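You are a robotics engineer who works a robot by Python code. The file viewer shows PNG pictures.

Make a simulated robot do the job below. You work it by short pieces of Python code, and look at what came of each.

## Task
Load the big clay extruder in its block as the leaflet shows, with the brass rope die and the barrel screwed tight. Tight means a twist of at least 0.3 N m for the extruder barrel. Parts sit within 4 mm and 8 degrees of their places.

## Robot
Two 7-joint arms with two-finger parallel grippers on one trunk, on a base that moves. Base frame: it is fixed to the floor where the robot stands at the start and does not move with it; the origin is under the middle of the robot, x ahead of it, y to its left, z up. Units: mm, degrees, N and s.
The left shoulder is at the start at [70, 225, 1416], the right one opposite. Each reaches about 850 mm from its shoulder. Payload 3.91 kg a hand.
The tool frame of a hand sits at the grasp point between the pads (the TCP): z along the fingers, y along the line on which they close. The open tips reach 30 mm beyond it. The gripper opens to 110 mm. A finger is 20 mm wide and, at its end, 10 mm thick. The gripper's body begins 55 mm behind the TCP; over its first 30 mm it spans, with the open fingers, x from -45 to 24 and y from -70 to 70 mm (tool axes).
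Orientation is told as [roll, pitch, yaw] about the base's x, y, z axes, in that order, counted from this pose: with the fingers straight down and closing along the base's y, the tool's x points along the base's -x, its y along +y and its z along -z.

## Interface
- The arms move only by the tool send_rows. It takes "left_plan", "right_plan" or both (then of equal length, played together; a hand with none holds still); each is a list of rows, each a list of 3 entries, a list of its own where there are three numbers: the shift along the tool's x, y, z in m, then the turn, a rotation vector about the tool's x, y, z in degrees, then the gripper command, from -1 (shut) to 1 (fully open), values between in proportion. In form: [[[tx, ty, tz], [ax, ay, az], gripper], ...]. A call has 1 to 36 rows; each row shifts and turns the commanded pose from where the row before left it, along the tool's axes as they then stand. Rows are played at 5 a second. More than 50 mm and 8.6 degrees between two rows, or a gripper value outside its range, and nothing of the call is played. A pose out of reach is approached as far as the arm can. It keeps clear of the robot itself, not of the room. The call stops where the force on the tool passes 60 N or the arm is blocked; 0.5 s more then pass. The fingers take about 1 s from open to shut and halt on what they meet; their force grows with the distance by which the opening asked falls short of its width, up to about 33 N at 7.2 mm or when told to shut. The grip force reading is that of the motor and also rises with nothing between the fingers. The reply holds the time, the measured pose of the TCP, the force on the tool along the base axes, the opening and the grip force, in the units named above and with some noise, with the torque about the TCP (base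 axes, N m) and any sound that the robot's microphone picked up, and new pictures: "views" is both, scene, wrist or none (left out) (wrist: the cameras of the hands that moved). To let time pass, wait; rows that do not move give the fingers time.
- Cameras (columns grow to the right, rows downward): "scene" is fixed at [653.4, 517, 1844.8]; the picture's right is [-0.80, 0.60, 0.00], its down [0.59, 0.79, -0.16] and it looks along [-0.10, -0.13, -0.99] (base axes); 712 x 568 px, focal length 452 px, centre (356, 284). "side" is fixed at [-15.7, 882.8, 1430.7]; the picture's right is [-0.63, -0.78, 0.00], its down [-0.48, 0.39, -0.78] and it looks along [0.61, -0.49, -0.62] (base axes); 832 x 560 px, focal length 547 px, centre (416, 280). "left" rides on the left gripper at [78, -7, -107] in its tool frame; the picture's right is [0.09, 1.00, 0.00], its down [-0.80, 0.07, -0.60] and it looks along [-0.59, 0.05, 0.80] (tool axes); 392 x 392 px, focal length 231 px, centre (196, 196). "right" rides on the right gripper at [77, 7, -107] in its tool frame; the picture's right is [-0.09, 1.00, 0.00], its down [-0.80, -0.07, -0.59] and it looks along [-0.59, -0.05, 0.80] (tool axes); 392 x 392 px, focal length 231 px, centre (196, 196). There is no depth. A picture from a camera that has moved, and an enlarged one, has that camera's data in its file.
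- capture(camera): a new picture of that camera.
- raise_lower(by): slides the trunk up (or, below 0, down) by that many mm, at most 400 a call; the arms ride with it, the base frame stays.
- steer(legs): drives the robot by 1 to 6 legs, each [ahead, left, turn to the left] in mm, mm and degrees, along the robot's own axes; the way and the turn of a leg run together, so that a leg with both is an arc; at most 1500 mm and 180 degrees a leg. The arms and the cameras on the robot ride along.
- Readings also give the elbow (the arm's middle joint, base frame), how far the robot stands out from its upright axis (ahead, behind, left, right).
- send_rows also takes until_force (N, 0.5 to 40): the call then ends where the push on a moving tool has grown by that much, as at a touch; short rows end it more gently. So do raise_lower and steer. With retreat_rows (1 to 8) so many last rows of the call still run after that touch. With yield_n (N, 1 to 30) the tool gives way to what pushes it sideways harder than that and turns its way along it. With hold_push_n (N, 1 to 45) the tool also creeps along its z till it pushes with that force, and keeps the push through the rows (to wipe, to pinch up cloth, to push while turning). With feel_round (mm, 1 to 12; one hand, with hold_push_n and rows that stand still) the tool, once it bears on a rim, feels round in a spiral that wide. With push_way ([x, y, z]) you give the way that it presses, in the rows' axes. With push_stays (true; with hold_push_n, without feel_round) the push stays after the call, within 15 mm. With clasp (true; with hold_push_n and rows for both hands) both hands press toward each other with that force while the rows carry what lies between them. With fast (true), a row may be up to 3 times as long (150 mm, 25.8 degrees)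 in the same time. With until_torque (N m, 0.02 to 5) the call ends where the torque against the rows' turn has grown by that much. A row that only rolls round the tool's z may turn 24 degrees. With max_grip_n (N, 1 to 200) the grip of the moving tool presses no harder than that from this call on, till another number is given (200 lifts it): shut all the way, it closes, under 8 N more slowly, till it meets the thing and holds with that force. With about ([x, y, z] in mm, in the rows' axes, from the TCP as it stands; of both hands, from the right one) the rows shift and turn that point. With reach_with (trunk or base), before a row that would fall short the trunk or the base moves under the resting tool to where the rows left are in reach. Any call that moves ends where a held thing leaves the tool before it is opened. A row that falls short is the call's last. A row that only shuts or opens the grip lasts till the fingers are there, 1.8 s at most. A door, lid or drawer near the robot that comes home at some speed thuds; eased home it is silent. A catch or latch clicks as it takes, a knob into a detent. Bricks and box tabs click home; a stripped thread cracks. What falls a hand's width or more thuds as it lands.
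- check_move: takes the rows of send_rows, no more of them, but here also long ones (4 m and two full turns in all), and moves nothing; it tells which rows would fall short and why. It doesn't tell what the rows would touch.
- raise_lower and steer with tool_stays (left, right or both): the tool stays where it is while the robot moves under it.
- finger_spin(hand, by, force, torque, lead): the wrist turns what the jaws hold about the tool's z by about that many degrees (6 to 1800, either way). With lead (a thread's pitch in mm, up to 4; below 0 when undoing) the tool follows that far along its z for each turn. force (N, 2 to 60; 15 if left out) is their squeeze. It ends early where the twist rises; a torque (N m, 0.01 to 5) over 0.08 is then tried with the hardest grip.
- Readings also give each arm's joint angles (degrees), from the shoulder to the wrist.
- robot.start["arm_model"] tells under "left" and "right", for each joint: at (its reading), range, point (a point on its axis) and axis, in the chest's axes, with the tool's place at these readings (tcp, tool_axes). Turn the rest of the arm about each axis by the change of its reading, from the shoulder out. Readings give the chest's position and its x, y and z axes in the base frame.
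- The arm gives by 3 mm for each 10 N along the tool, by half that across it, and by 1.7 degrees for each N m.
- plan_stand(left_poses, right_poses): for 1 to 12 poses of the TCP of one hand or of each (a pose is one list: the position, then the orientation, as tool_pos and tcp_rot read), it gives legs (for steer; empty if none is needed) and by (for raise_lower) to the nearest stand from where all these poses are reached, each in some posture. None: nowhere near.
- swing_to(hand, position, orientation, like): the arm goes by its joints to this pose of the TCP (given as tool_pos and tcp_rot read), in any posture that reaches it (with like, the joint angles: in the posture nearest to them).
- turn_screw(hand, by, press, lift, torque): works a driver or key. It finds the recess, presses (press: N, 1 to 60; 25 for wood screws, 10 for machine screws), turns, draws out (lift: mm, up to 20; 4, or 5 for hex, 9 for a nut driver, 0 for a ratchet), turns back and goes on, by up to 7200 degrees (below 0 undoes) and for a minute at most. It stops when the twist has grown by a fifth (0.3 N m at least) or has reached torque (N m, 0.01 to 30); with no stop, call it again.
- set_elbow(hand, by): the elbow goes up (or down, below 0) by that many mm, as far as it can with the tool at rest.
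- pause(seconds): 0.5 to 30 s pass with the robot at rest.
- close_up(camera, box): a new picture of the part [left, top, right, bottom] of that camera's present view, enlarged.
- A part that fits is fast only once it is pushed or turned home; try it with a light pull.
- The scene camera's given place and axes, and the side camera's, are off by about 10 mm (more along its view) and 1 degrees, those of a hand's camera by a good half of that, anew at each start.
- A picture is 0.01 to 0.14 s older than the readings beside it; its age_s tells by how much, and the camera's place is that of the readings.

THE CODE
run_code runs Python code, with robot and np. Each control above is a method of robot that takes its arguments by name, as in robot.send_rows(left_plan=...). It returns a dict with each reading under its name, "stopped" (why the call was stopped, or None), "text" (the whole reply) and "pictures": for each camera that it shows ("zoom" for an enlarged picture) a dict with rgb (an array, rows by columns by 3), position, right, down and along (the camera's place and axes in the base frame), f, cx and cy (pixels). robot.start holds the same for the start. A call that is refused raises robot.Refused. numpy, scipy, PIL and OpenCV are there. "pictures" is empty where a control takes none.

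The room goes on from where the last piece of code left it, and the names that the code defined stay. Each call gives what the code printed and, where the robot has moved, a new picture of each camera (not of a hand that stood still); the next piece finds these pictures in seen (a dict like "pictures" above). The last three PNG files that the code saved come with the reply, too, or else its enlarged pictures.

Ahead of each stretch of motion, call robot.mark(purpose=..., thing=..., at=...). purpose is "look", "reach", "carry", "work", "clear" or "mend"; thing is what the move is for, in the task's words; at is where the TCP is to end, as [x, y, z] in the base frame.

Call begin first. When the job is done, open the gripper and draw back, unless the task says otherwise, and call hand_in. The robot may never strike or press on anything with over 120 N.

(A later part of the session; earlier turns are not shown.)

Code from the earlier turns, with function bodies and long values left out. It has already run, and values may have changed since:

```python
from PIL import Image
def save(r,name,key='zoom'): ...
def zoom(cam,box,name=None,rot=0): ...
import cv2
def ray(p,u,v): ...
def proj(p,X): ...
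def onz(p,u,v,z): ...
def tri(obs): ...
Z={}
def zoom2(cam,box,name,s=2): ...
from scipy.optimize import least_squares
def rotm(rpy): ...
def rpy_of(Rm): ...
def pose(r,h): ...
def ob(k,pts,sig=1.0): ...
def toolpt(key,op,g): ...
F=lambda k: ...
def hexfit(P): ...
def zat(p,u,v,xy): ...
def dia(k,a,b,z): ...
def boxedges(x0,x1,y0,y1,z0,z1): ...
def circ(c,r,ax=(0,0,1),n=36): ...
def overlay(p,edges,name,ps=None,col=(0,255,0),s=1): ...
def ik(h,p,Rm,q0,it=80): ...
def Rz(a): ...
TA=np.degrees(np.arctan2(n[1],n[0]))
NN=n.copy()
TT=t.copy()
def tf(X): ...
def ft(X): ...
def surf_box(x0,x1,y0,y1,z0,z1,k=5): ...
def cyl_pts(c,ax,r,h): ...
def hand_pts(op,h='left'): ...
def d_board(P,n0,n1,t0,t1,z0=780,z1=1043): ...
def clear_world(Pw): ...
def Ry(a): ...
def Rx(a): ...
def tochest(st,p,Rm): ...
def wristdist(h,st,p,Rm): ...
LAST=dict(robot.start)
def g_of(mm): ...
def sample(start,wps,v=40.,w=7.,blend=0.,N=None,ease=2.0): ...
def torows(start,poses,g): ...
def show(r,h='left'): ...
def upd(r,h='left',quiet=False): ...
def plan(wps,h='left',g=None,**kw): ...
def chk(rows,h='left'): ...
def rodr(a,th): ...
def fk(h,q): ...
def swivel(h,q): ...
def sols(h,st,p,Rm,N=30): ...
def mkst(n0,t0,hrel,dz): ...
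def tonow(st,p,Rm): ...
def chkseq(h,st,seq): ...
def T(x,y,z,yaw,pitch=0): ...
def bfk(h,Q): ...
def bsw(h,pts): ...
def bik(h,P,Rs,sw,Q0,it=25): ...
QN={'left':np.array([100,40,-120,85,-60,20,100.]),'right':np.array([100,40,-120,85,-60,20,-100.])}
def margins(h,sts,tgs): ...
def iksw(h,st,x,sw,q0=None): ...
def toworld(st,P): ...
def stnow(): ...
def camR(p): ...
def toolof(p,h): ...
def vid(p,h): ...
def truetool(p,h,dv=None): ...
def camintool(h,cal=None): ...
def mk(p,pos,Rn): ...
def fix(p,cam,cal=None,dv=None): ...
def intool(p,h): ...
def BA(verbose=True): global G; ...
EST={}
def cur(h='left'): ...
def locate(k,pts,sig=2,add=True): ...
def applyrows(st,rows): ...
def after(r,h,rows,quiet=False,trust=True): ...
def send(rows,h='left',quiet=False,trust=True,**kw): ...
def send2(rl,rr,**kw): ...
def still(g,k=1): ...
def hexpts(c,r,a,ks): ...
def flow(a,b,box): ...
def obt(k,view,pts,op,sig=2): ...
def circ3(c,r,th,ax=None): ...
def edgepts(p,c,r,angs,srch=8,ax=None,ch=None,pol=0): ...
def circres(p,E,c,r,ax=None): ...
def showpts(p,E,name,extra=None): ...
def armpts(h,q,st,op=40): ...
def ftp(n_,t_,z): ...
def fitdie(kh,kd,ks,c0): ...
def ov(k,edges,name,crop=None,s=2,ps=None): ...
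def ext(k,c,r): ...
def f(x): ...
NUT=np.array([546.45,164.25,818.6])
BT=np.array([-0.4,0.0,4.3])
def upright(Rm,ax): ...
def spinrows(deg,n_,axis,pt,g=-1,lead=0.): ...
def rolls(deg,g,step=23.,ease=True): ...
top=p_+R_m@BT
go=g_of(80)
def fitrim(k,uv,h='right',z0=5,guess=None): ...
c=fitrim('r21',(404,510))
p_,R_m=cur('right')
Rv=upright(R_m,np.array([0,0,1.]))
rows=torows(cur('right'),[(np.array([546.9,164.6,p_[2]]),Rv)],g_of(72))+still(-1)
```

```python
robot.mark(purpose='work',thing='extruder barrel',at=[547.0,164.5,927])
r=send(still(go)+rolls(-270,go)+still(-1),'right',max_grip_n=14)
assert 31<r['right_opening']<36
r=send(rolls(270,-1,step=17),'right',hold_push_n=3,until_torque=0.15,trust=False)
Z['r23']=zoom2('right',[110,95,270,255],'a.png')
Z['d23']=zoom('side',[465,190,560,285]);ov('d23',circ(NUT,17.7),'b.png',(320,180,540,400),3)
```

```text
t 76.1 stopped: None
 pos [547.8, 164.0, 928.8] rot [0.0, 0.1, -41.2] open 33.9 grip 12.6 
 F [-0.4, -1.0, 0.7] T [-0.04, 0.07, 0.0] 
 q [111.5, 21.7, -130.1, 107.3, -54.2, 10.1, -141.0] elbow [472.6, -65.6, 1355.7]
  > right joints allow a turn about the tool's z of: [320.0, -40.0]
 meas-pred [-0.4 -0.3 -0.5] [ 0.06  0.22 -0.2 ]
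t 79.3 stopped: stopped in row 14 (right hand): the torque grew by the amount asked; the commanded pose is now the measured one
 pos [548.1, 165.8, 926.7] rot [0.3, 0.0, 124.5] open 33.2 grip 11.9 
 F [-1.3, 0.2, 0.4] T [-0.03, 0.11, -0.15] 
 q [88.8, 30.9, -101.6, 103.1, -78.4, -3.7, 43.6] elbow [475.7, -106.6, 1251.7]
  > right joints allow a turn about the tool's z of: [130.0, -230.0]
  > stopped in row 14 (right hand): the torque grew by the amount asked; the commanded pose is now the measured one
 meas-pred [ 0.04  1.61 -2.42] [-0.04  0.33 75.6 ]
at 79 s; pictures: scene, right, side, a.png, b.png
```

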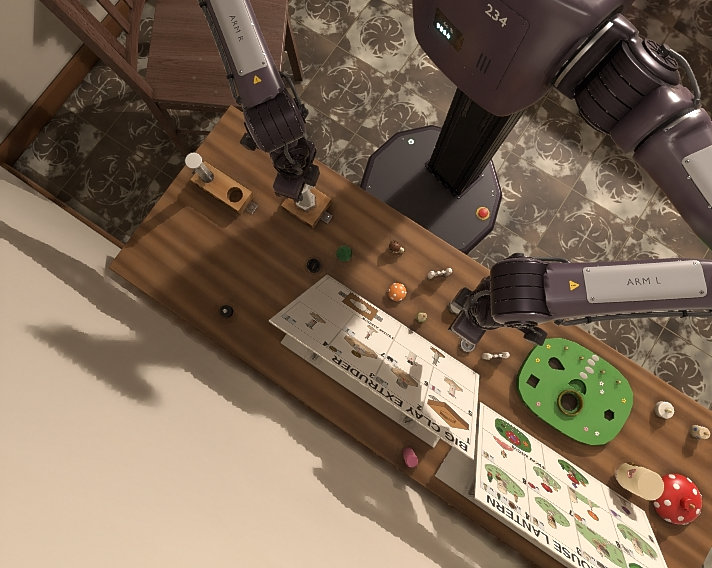

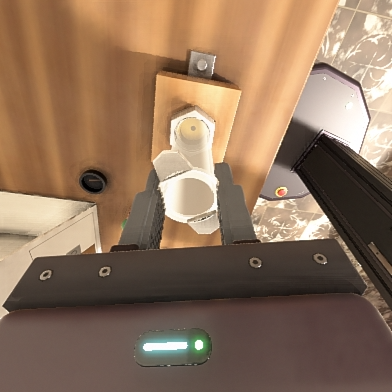

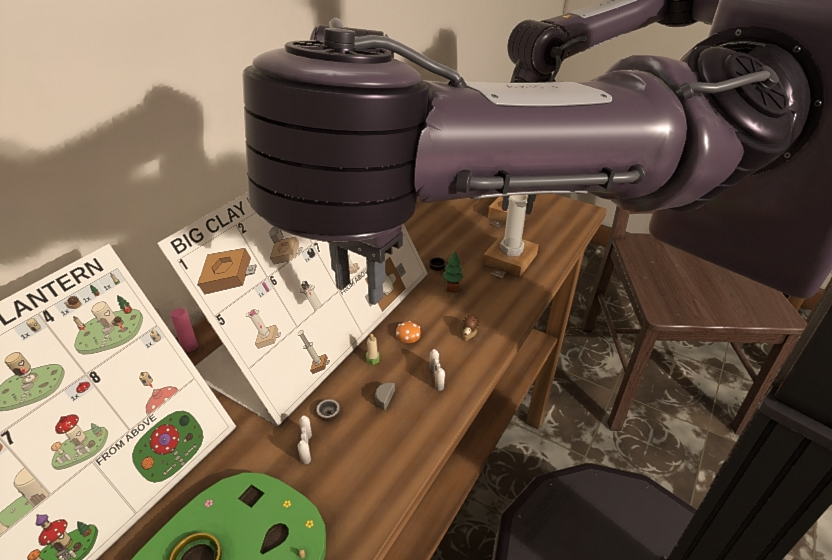

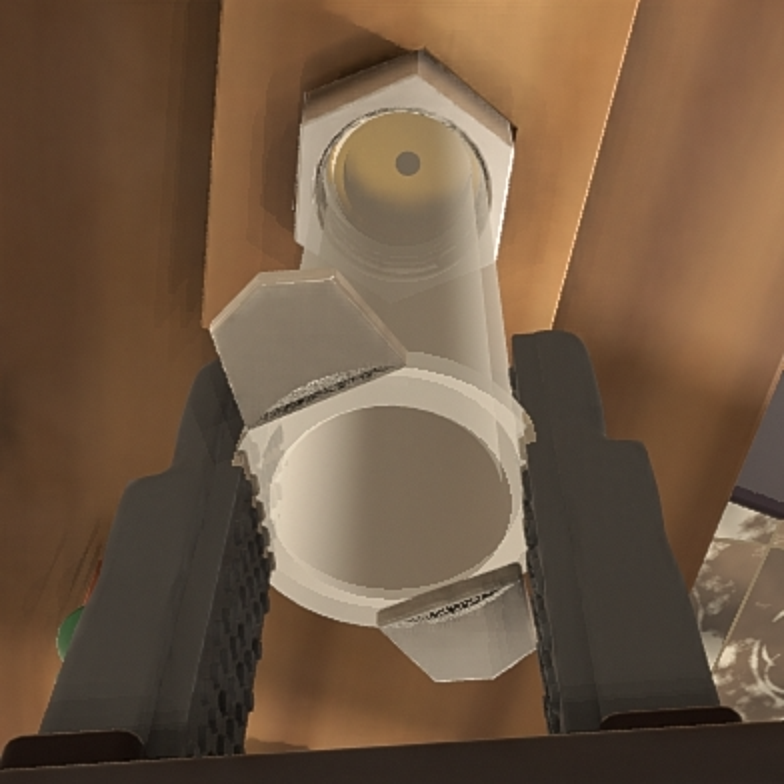

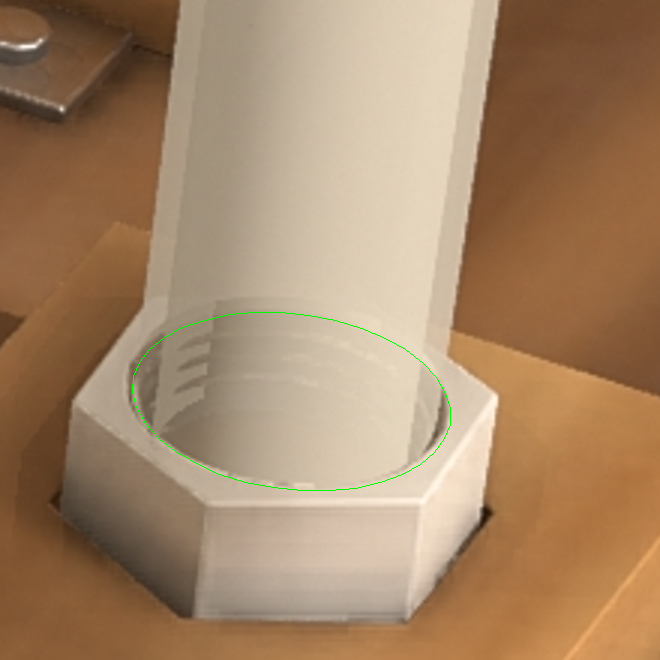

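```python
robot.mark(purpose='work',thing='extruder barrel',at=cur('right')[0].tolist())
r=send(still(-1,2),'right',max_grip_n=200)
t0z=r['right_torque'][2]
rows=[[[0,0,0],[0,0,a],-1.] for a in [2.5]*3+[1.2]*27]
r=send(rows,'right',until_torque=float(0.42-min(t0z,0.1)),trust=False)
Z['r24']=zoom2('right',[110,95,270,255],'a.png')
Z['d24']=zoom('side',[465,190,560,285]);ov('d24',circ(NUT,17.7),'b.png',(320,180,540,400),3)
```

```text
t 79.9 stopped: None
 pos [546.3, 164.9, 926.3] rot [-0.1, -0.1, 124.3] open 32.9 grip 31.7 
 F [-0.7, 0.2, 1.1] T [-0.02, 0.04, -0.09] 
 q [88.8, 31.3, -101.6, 103.5, -78.1, -4.0, 43.7] elbow [474.3, -110.4, 1251.6]
  > right joints allow a turn about the tool's z of: [130.0, -230.0]
 meas-pred [-1.8 -0.9 -0.4] [ 0.31 -0.27 -0.2 ]
t 83.7 stopped: stopped in row 10 (right hand): the torque grew by the amount asked; the commanded pose is now the measured one
 pos [546.5, 165.6, 926.2] rot [0.1, 0.1, 110.6] open 32.9 grip 31.8 
 F [-1.1, -0.5, 1.3] T [-0.02, 0.02, 0.21] 
 q [96.5, 28.9, -111.2, 104.3, -71.3, 1.1, 60.1] elbow [475.1, -96.0, 1283.2]
  > right joints allow a turn about the tool's z of: [110.0, -250.0]
  > stopped in row 10 (right hand): the torque grew by the amount asked; the commanded pose is now the measured one
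 meas-pred [-0.97  0.11 -0.36] [-0.07 -0.02 26.1 ]
at 84 s; pictures: scene, right, side, a.png, b.png
```

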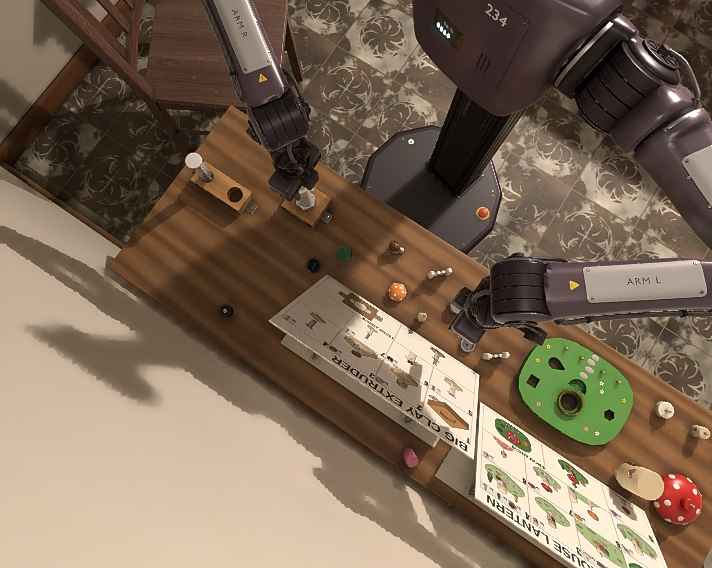

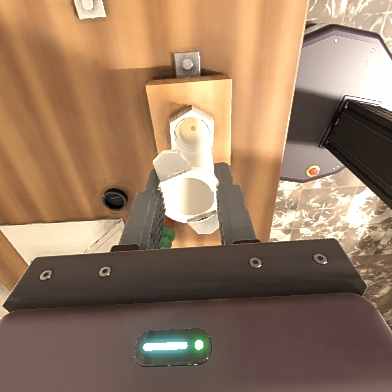

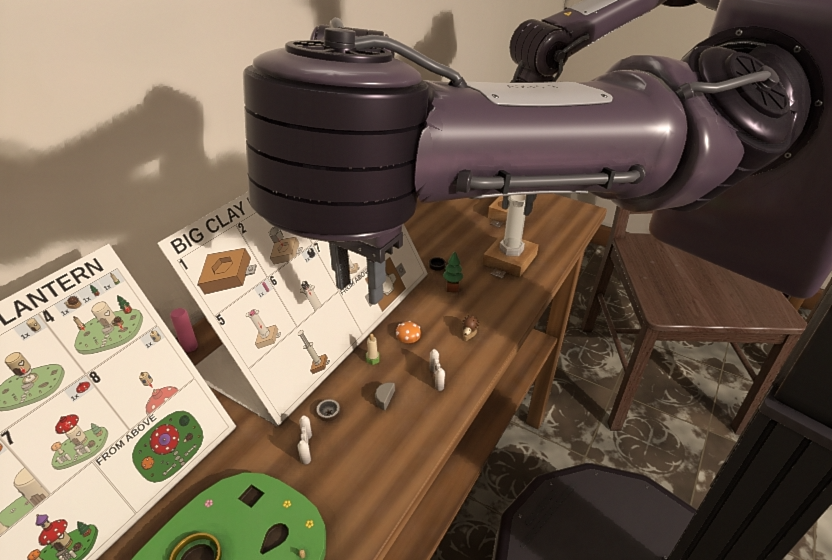

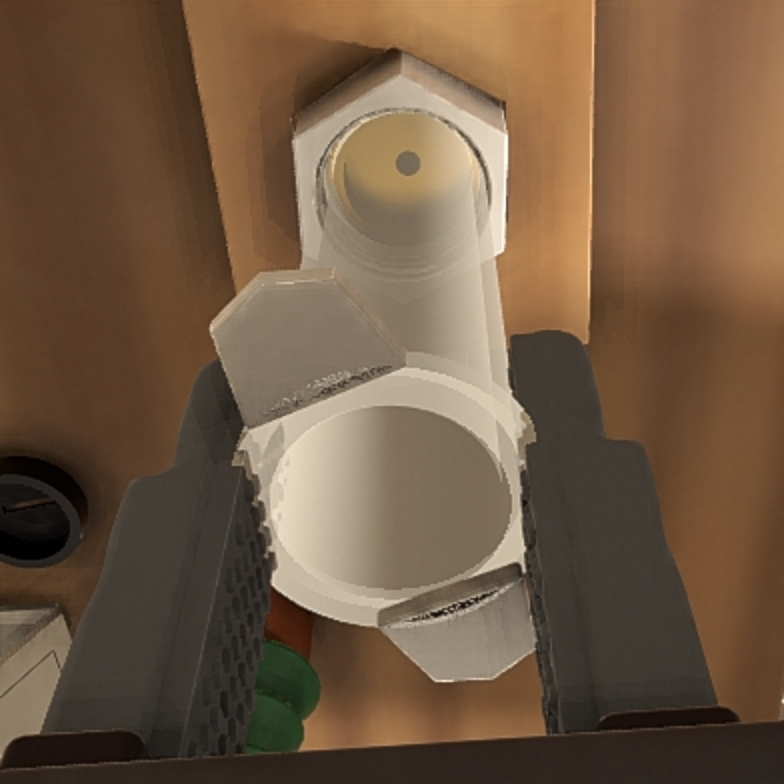

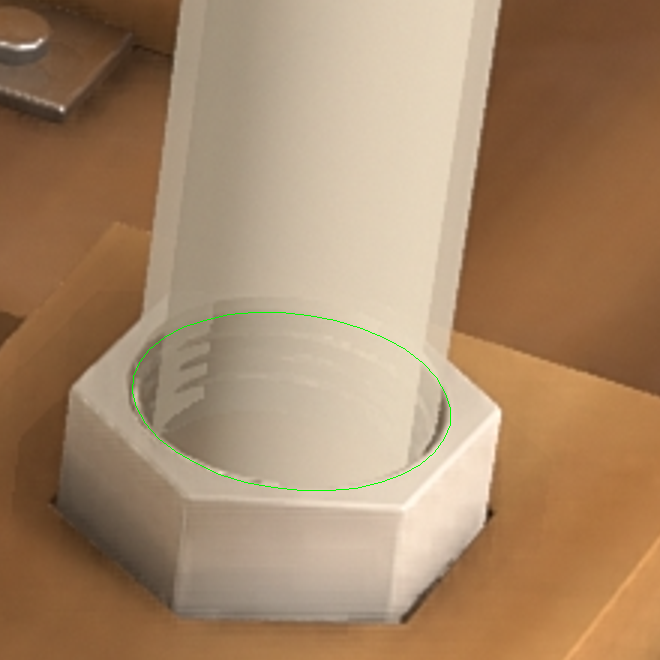

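```python
robot.mark(purpose='work',thing='extruder barrel',at=cur('right')[0].tolist())
rows=[[[0,0,0],[0,0,.5],-1.] for a in range(3)]+still(-1,3)
r=send(rows,'right',until_torque=0.45,trust=False)
```

```text
t 85.8 stopped: None
 pos [546.4, 165.6, 926.2] rot [0.2, 0.0, 109.6] open 32.9 grip 31.7 
 F [-0.8, -0.4, -0.2] T [-0.03, 0.03, 0.38] 
 q [96.3, 29.1, -111.0, 104.4, -71.4, 0.9, 61.1] elbow [476.6, -101.7, 1284.6]
  > right joints allow a turn about the tool's z of: [110.0, -250.0]
 meas-pred [-0.1  0.   0. ] [0.06 0.13 0.5 ]
at 86 s; pictures: scene, side
```

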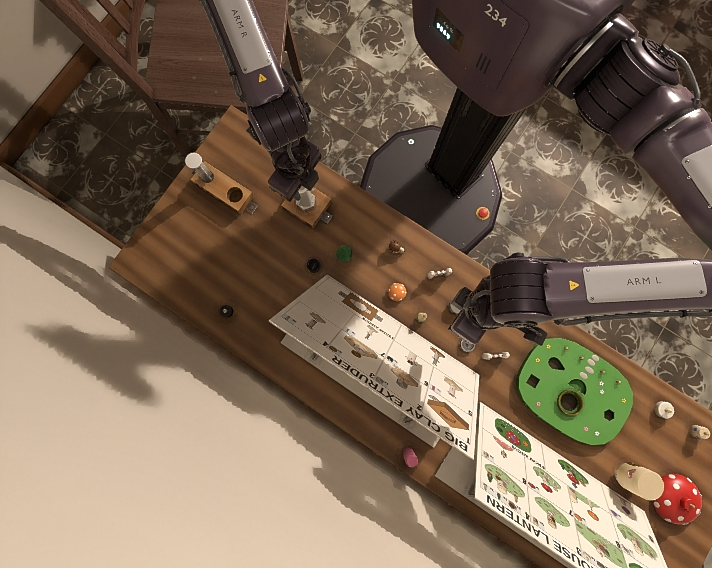

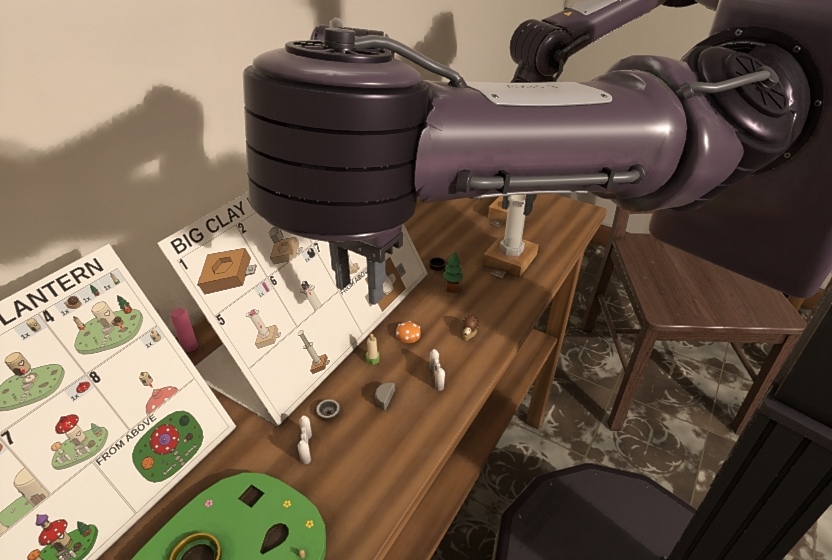

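```python
rows=[[[0,0,0],[0,0,.7],-1.] for a in range(4)]+still(-1,3)
r=send(rows,'right',until_torque=0.28,trust=False)
Z['r25']=zoom2('right',[110,95,270,255],'a.png')
```

```text
t 88.5 stopped: None
 pos [546.4, 165.5, 926.3] rot [0.2, 0.1, 106.8] open 32.9 grip 31.9 
 F [-1.8, -0.8, -0.2] T [-0.09, 0.11, 0.48] 
 q [96.0, 29.2, -110.5, 104.3, -71.7, 0.7, 63.7] elbow [476.3, -95.2, 1281.3]
  > right joints allow a turn about the tool's z of: [110.0, -250.0]
 meas-pred [ 0.  -0.1  0.1] [-0.09 -0.03 -0.  ]
at 89 s; pictures: scene, side, a.png
```

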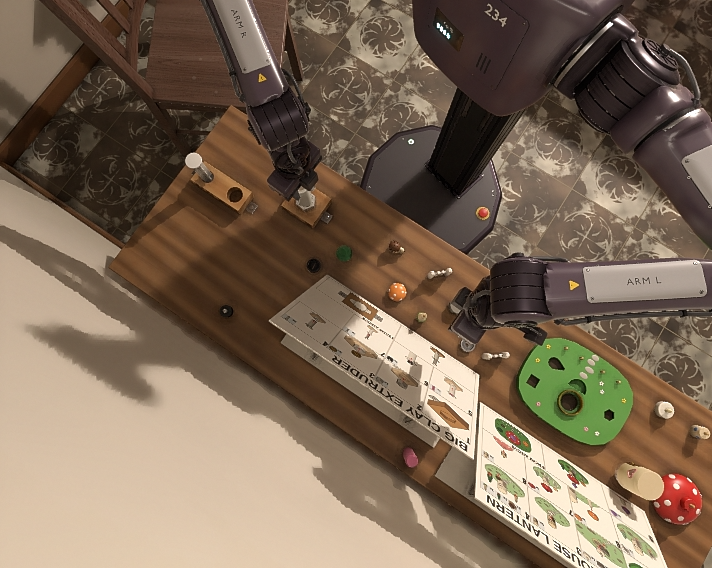

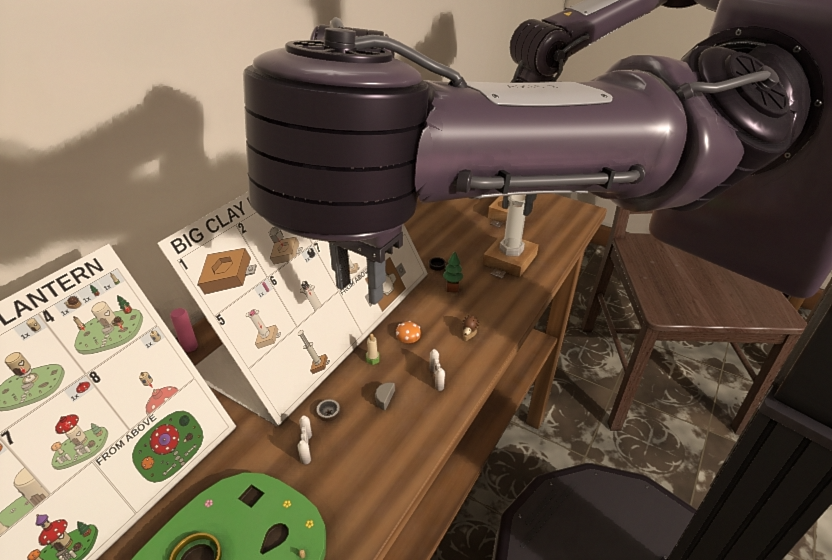

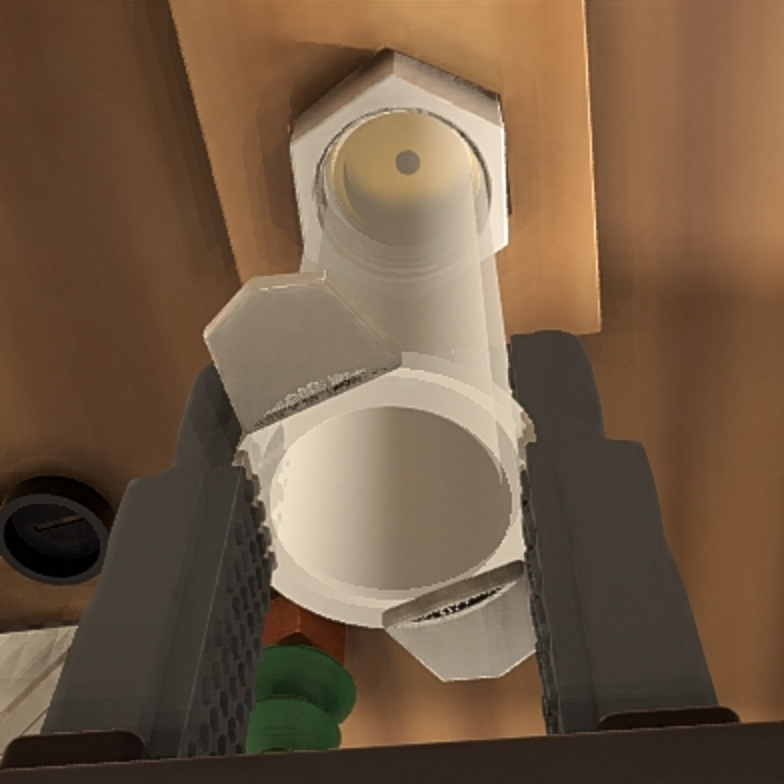

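```python
WALL=982.
CL=np.array([703.8,764.5,854.8])
rx,ry,_=LAST['robot x, y, heading']
out=[]
for hr in(-28,-34):
  stB=(rx,ry,TA+hr,-220)
  cands=[(th_,ph_,ro) for th_ in(-90,-100,-110,-120,-130) for ph_ in(0,8,12,16,20,25) for ro in(-3,0,3)]
  PP=[];RR=[]
  for th_,ph_,ro in cands:
    Rm=rotm([0,0,TA+th_])@Rx(ro)@Ry(ph_);p=CL-[0,0,13]-Rm@np.array([0,0,17.]);a,b=tochest(stB,p,Rm);PP.append(a);RR.append(b)
  Q,e,_=bik('left',np.array(PP),np.array(RR),np.full(len(PP),32.),np.tile(QN['left'],(len(PP),1)),it=40)
  for cnd,q,ee in zip(cands,Q,e):
    A=armpts('left',q,stB,op=40);cs=[clear_world(A+[0,0,dz]) for dz in range(0,240,20)]
    c={k:min(x[k] for x in cs) for k in cs[0]};out.append((min(c.values()),hr,cnd,c,q,ee))
out.sort(key=lambda x:-x[0])
for o in [x for x in out if x[2][2]==0][:10]+[x for x in out if x[2][2]!=0][:8]: print(round(o[0],1),o[1],o[2],{k:round(float(v)) for k,v in o[3].items()},o[4].round(),round(o[5],1))
```

```text
10.6 -28 (-90, 25, 0) {'wall': 11, 'l1': 13, 'l2': 28} [  80.   33. -122.    8.  -78.   11.    9.] 61.9
9.7 -34 (-100, 25, 0) {'wall': 10, 'l1': 11, 'l2': 29} [  92.   58. -125.   44.  -73.    0.   14.] 0.0
9.7 -28 (-100, 25, 0) {'wall': 10, 'l1': 12, 'l2': 29} [  88.   45. -122.   34.  -74.    2.   11.] 0.0
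9.5 -28 (-90, 20, 0) {'wall': 9, 'l1': 17, 'l2': 16} [  81.   35. -125.    8.  -77.   18.    8.] 41.7
8.6 -34 (-100, 20, 0) {'wall': 9, 'l1': 14, 'l2': 21} [  93.   59. -126.   43.  -72.    5.   11.] 0.0
8.6 -28 (-100, 20, 0) {'wall': 9, 'l1': 14, 'l2': 21} [  88.   46. -122.   32.  -73.    7.    8.] 0.0
8.5 -28 (-120, 8, 0) {'wall': 8, 'l1': 12, 'l2': 33} [  90.   52. -123.   34.  -68.   19.  -14.] 0.0
8.5 -34 (-120, 8, 0) {'wall': 8, 'l1': 12, 'l2': 33} [  96.   64. -128.   43.  -66.   18.  -12.] 0.0
8.1 -28 (-110, 12, 0) {'wall': 8, 'l1': 12, 'l2': 30} [  91.   51. -123.   35.  -69.   15.   -2.] 0.0
8.1 -34 (-110, 12, 0) {'wall': 8, 'l1': 12, 'l2': 30} [  96.   63. -128.   44.  -68.   13.   -0.] 0.0
10.3 -28 (-90, 20, -3) {'wall': 10, 'l1': 18, 'l2': 15} [  87.   45. -121.   29.  -74.    7.   17.] 0.0
10.3 -34 (-90, 20, -3) {'wall': 10, 'l1': 17, 'l2': 15} [  92.   58. -125.   41.  -72.    6.   21.] 0.0
10.1 -28 (-90, 25, -3) {'wall': 10, 'l1': 18, 'l2': 28} [  86.   42. -120.   27.  -76.    3.   18.] 0.0
10.1 -34 (-90, 25, -3) {'wall': 10, 'l1': 17, 'l2': 28} [  90.   56. -123.   40.  -74.    1.   22.] 0.0
9.3 -34 (-100, 8, -3) {'wall': 10, 'l1': 13, 'l2': 9} [  96.   64. -129.   44.  -66.   17.    9.] 0.0
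9.3 -28 (-100, 8, -3) {'wall': 10, 'l1': 13, 'l2': 9} [  91.   52. -124.   36.  -68.   19.    7.] 0.0
9.1 -28 (-100, 12, -3) {'wall': 11, 'l1': 10, 'l2': 9} [  92.   52. -125.   39.  -68.   14.   10.] 0.0
8.7 -34 (-100, 12, -3) {'wall': 11, 'l1': 9, 'l2': 9} [  97.   64. -130.   47.  -66.   12.   11.] 0.0
at 89 s; pictures: none, as the robot has not moved
```

```python
p_,R_m=cur('right');park=ftp(516,-217,1030)
robot.mark(purpose='clear',thing='extruder barrel',at=park.tolist())
rows,ps=plan([(p_+[0,0,65],R_m),(park,rotm([0,0,80]))],'right',g=g_of(52),v=36,blend=18)
rows=still(g_of(52))+rows;chk(rows,'right')
r=send(rows,'right',trust=False)
Z['s26']=zoom('scene',[265,140,355,240],'a.png');Z['d26']=zoom('side',[465,180,560,285],'b.png')
```

```text
11 rows: every row is in reach
t 91.6 stopped: None
 pos [556.7, -35.8, 1030.3] rot [0.1, -0.2, 79.4] open 52.0 grip 0.1 
 F [0.4, 0.5, -0.1] T [0.02, 0.03, 0.02] 
 q [123.3, 62.6, -124.0, 115.1, -80.1, 11.7, 65.9] elbow [356.3, -243.6, 1338.8]
  > right joints allow a turn about the tool's z of: [100.0, -240.0]
 meas-pred [-2.16 -3.8   0.3 ] [ 0.21  0.06 -0.6 ]
at 92 s; pictures: scene, right, side, a.png, b.png
```

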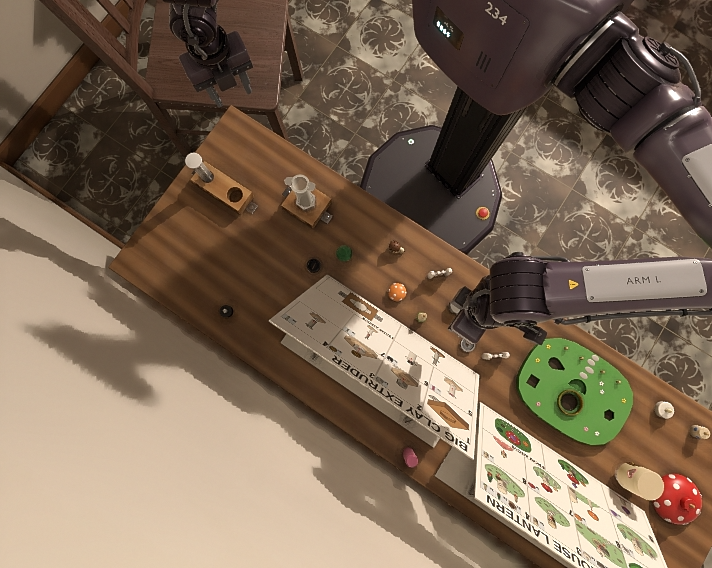

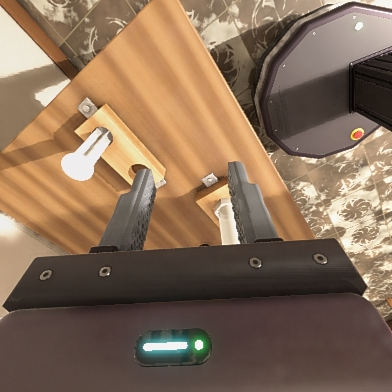

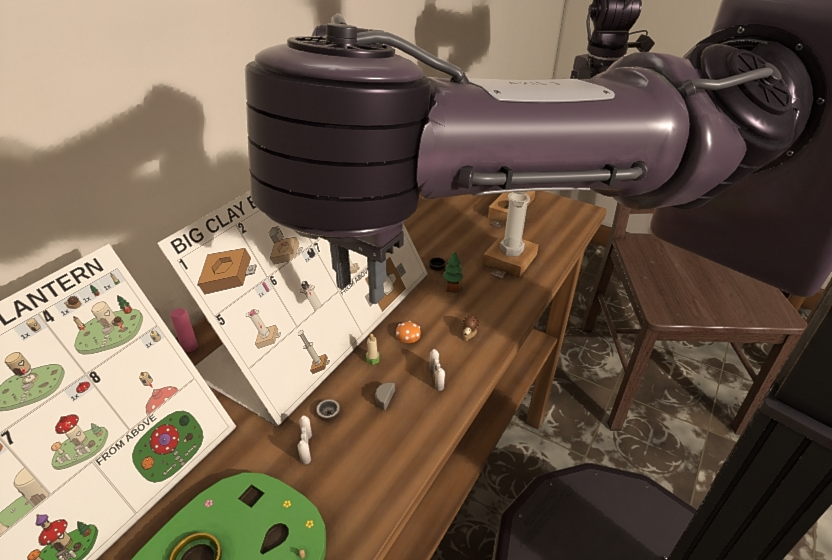

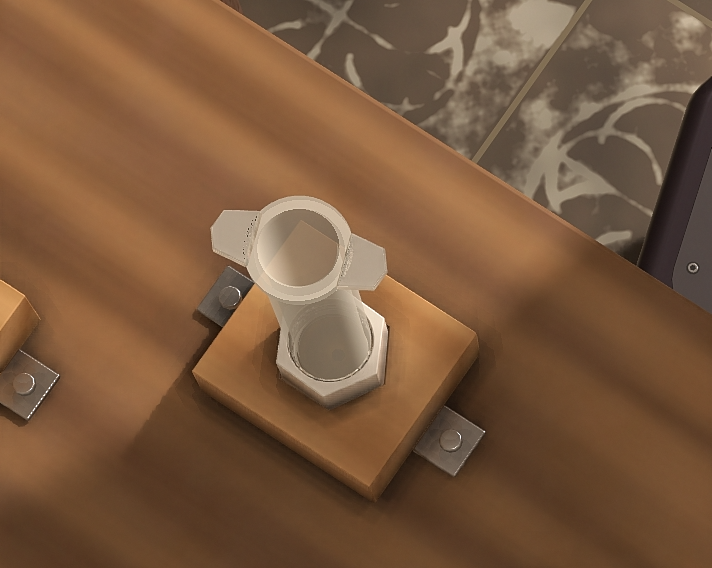

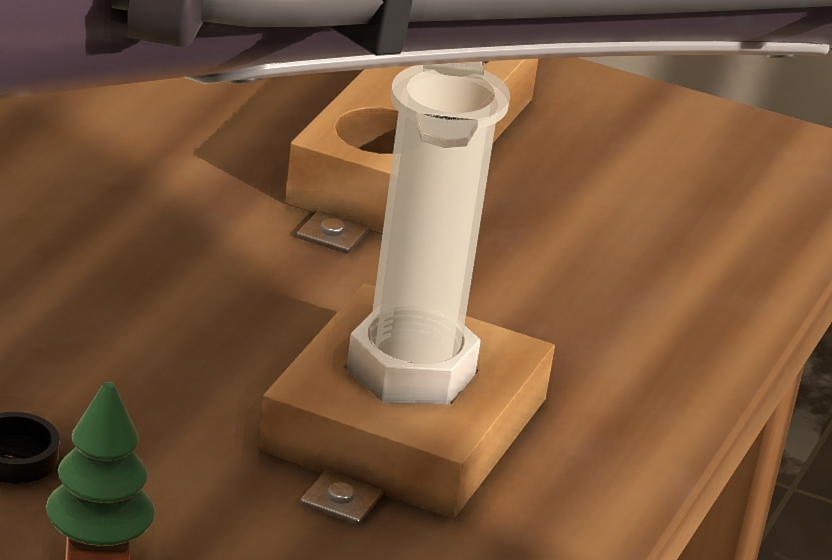

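```python
BTOP,e=tri([(F('s26'),299.5,248),(F('d26'),450.5,94.5)]);print(BTOP,e)
print(LAST['trunk travel left (down, up)'])
Rclay=rotm([0,0,TA-105])@Ry(16);pclay=CL-[0,0,13]-Rclay@np.array([0,0,17.]);print(pclay,rpy_of(Rclay))
robot.mark(purpose='reach',thing='clay',at=pclay.tolist())
r=robot.raise_lower(by=170);upd(r,'left')
r=robot.steer(legs=[[0,0,-19]]);upd(r,'left');EST.clear();print(r['robot x, y, heading'],r['right_tool_pos'],r['trunk travel left (down, up)'])
```

```text
[546.57 164.66 921.51] [np.float64(0.3553188925552136), np.float64(0.3553188925553243)]
[-757.0, 183.0]
[704.17 759.83 858.14] [ -0.    16.   -85.47]
t 94.3 stopped: None
 pos [452.7, 583.4, 1167.2] rot [0.0, -0.2, -72.5] open 44.4 grip 0.0 
 F [-0.4, -0.1, -0.1] T [0.01, 0.02, 0.06] 
 q [123.0, 72.3, -127.1, 120.6, -80.2, 5.4, 57.0] elbow [208.3, 737.5, 1480.0]
t 95.9 stopped: None
 pos [555.5, 446.6, 1168.3] rot [0.0, -0.2, -91.9] open 44.4 grip 0.0 
 F [-0.1, 0.0, -0.4] T [-0.04, -0.01, 0.04] 
 q [123.0, 72.3, -127.0, 120.6, -80.3, 5.5, 57.0] elbow [380.3, 673.3, 1478.3]
[99.5, 216.8, -13.2] [447.3, -169.2, 1201.8] [-926.0, 14.0]
at 96 s; pictures: scene, right, left, side
```

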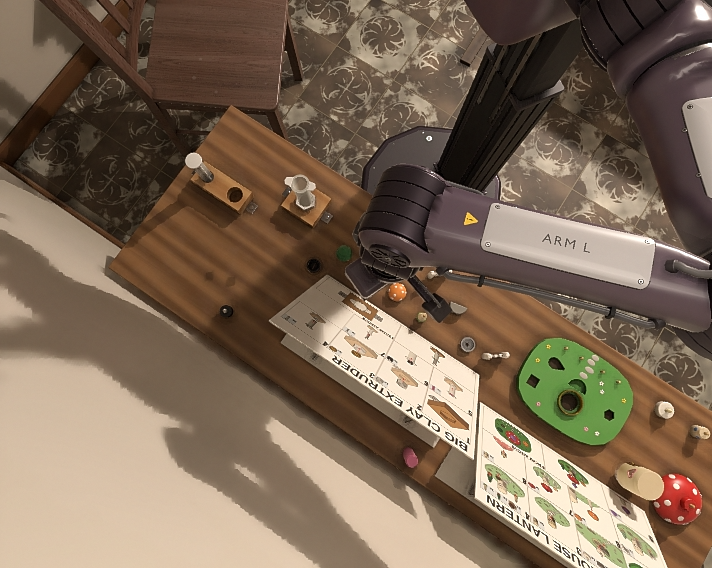

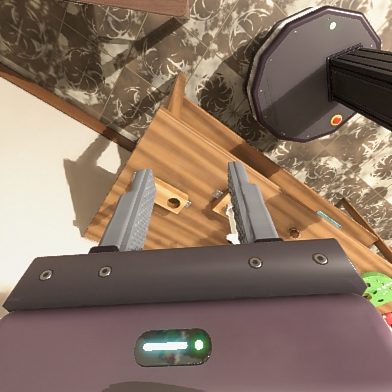

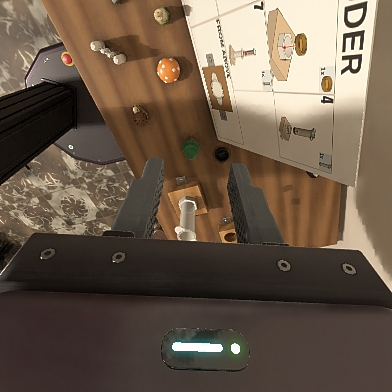

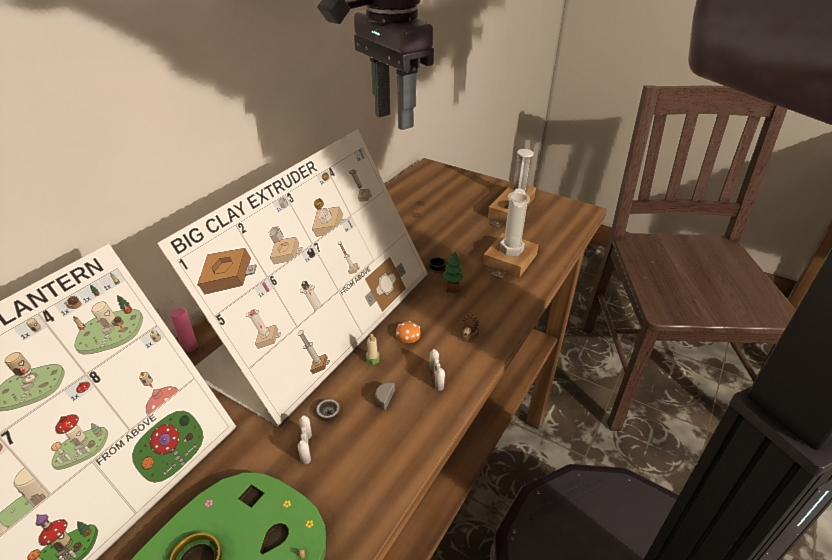

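```python
Z['s27']=zoom('scene',[120,330,340,540],'a.png');Z['d27']=zoom('side',[170,20,470,220],'b.png')
# rectify both views onto the assumed wall plane
def rect(p,nw,t0=-250,t1=600,z0=780,z1=1300):
    tt,zz=np.meshgrid(np.arange(t1,t0,-1.),np.arange(z1,z0,-1.));X=nw*NN+tt[...,None]*TT+zz[...,None]*np.array([0,0,1.])
    U=proj(p,X.reshape(-1,3)).reshape(*tt.shape,2).astype(np.float32);return cv2.remap(p['rgb'],U[...,0]-.5,U[...,1]-.5,cv2.INTER_LINEAR)
a=rect(F('s27'),982);b=rect(F('d27'),982);Image.fromarray(np.vstack([a,b])).save('c.png')
```

```text
at 96 s; pictures: a.png, b.png, c.png
```

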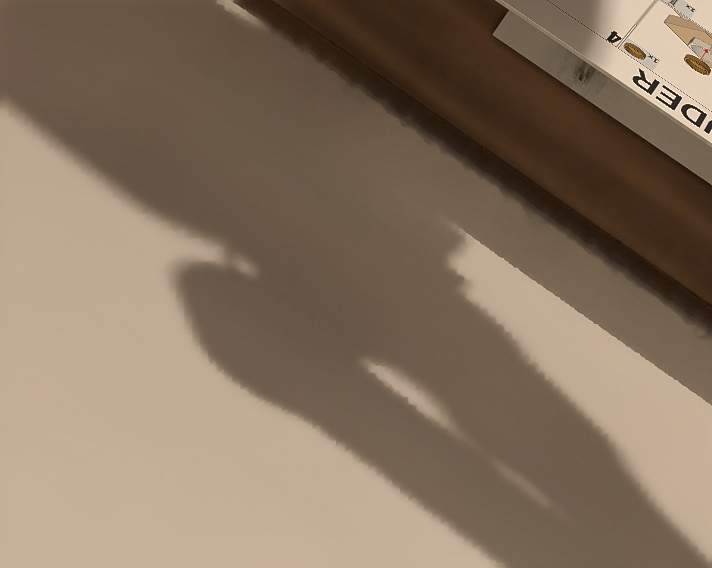

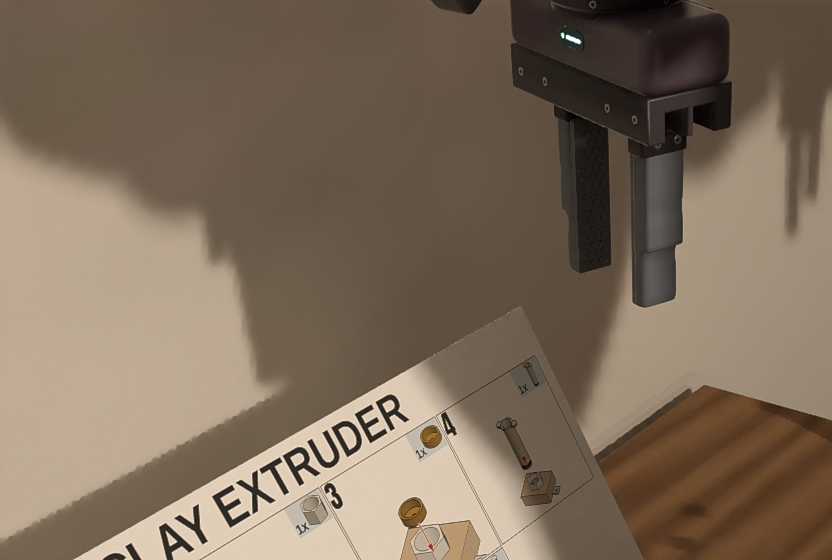

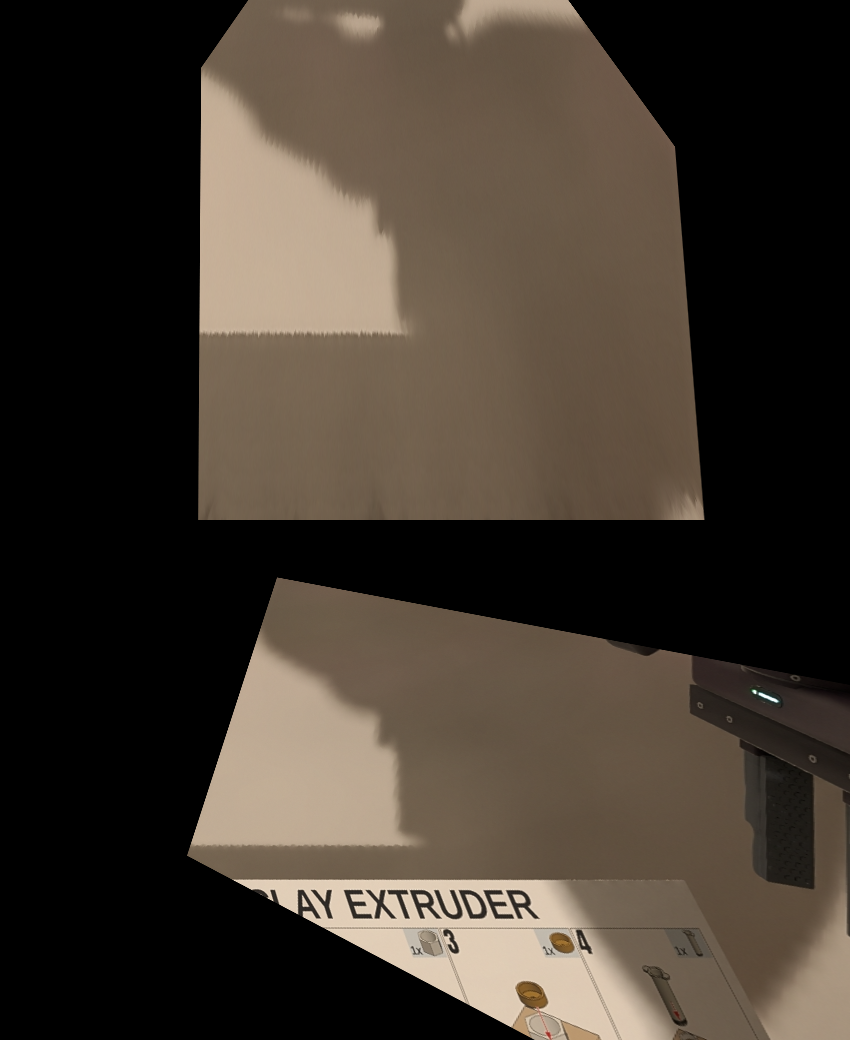

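```python
WALL=980.
Rclay=rotm([0,0,TA-104])@Ry(19);pclay=CL-[0,0,13]-Rclay@np.array([0,0,17.])
hov=pclay+[0,0,252]-4*NN
rows,ps=plan([(hov+[0,0,35]-45*NN-30*TT,Rclay),(hov,Rclay)],'left',g=g_of(42),v=32,blend=25,ease=3)
chk(rows,'left')
print(min(min(clear_world((x[1]@hand_pts(44).T).T+x[0]).values()) for x in ps))
rows2=torows(cur('left'),ps+[(hov-[0,0,30],Rclay)],g_of(42));chk(rows2,'left')
```

```text
15 rows: every row is in reach
11.29676924606349
16 rows: every row is in reach
at 96 s; pictures: scene, side
```

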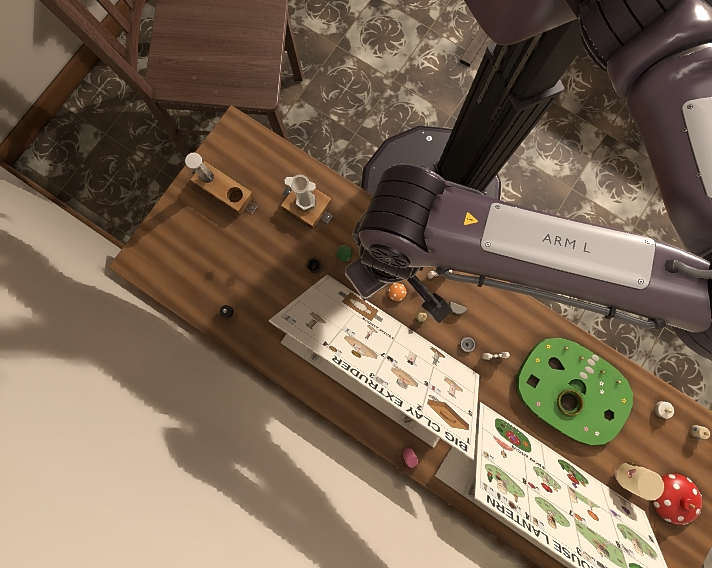

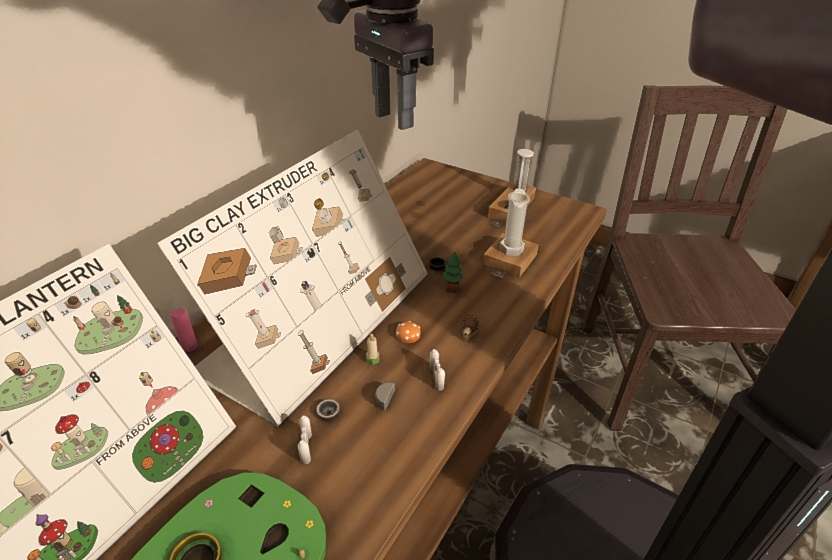

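```python
hov=pclay+[0,0,252]-6*NN
rows,ps=plan([(hov+[0,0,35]-45*NN-30*TT,Rclay),(hov,Rclay)],'left',g=g_of(42),v=30,blend=25,ease=4)
robot.mark(purpose='reach',thing='clay',at=pclay.tolist())
r=send(rows,'left',trust=False)
print(tf(r['left_tool_pos']),tf(hov),r['chest position'])
Z['l28']=zoom2('left',[120,20,280,180],'a.png')
Z['d28']=zoom('side',[0,0,300,260],'b.png')
```

```text
t 100.1 stopped: None
 pos [696.7, 757.3, 1110.3] rot [0.0, 19.0, -84.4] open 42.1 grip 0.0 
 F [-1.0, 1.5, 1.0] T [0.0, 0.01, 0.02] 
 q [103.2, 61.3, -133.6, 52.5, -71.2, 5.4, 11.5] elbow [432.2, 634.8, 1450.9]
  > left joints allow a turn about the tool's z of: [180.0, -170.0]
 meas-pred [-1.98  0.31  0.43] [ 0.   -0.    0.07]
[ 909.79  480.8  1110.3 ] [ 911.55  479.85 1109.87] [106.9, 216.6, 1429.4]
at 100 s; pictures: scene, left, side, a.png, b.png
```

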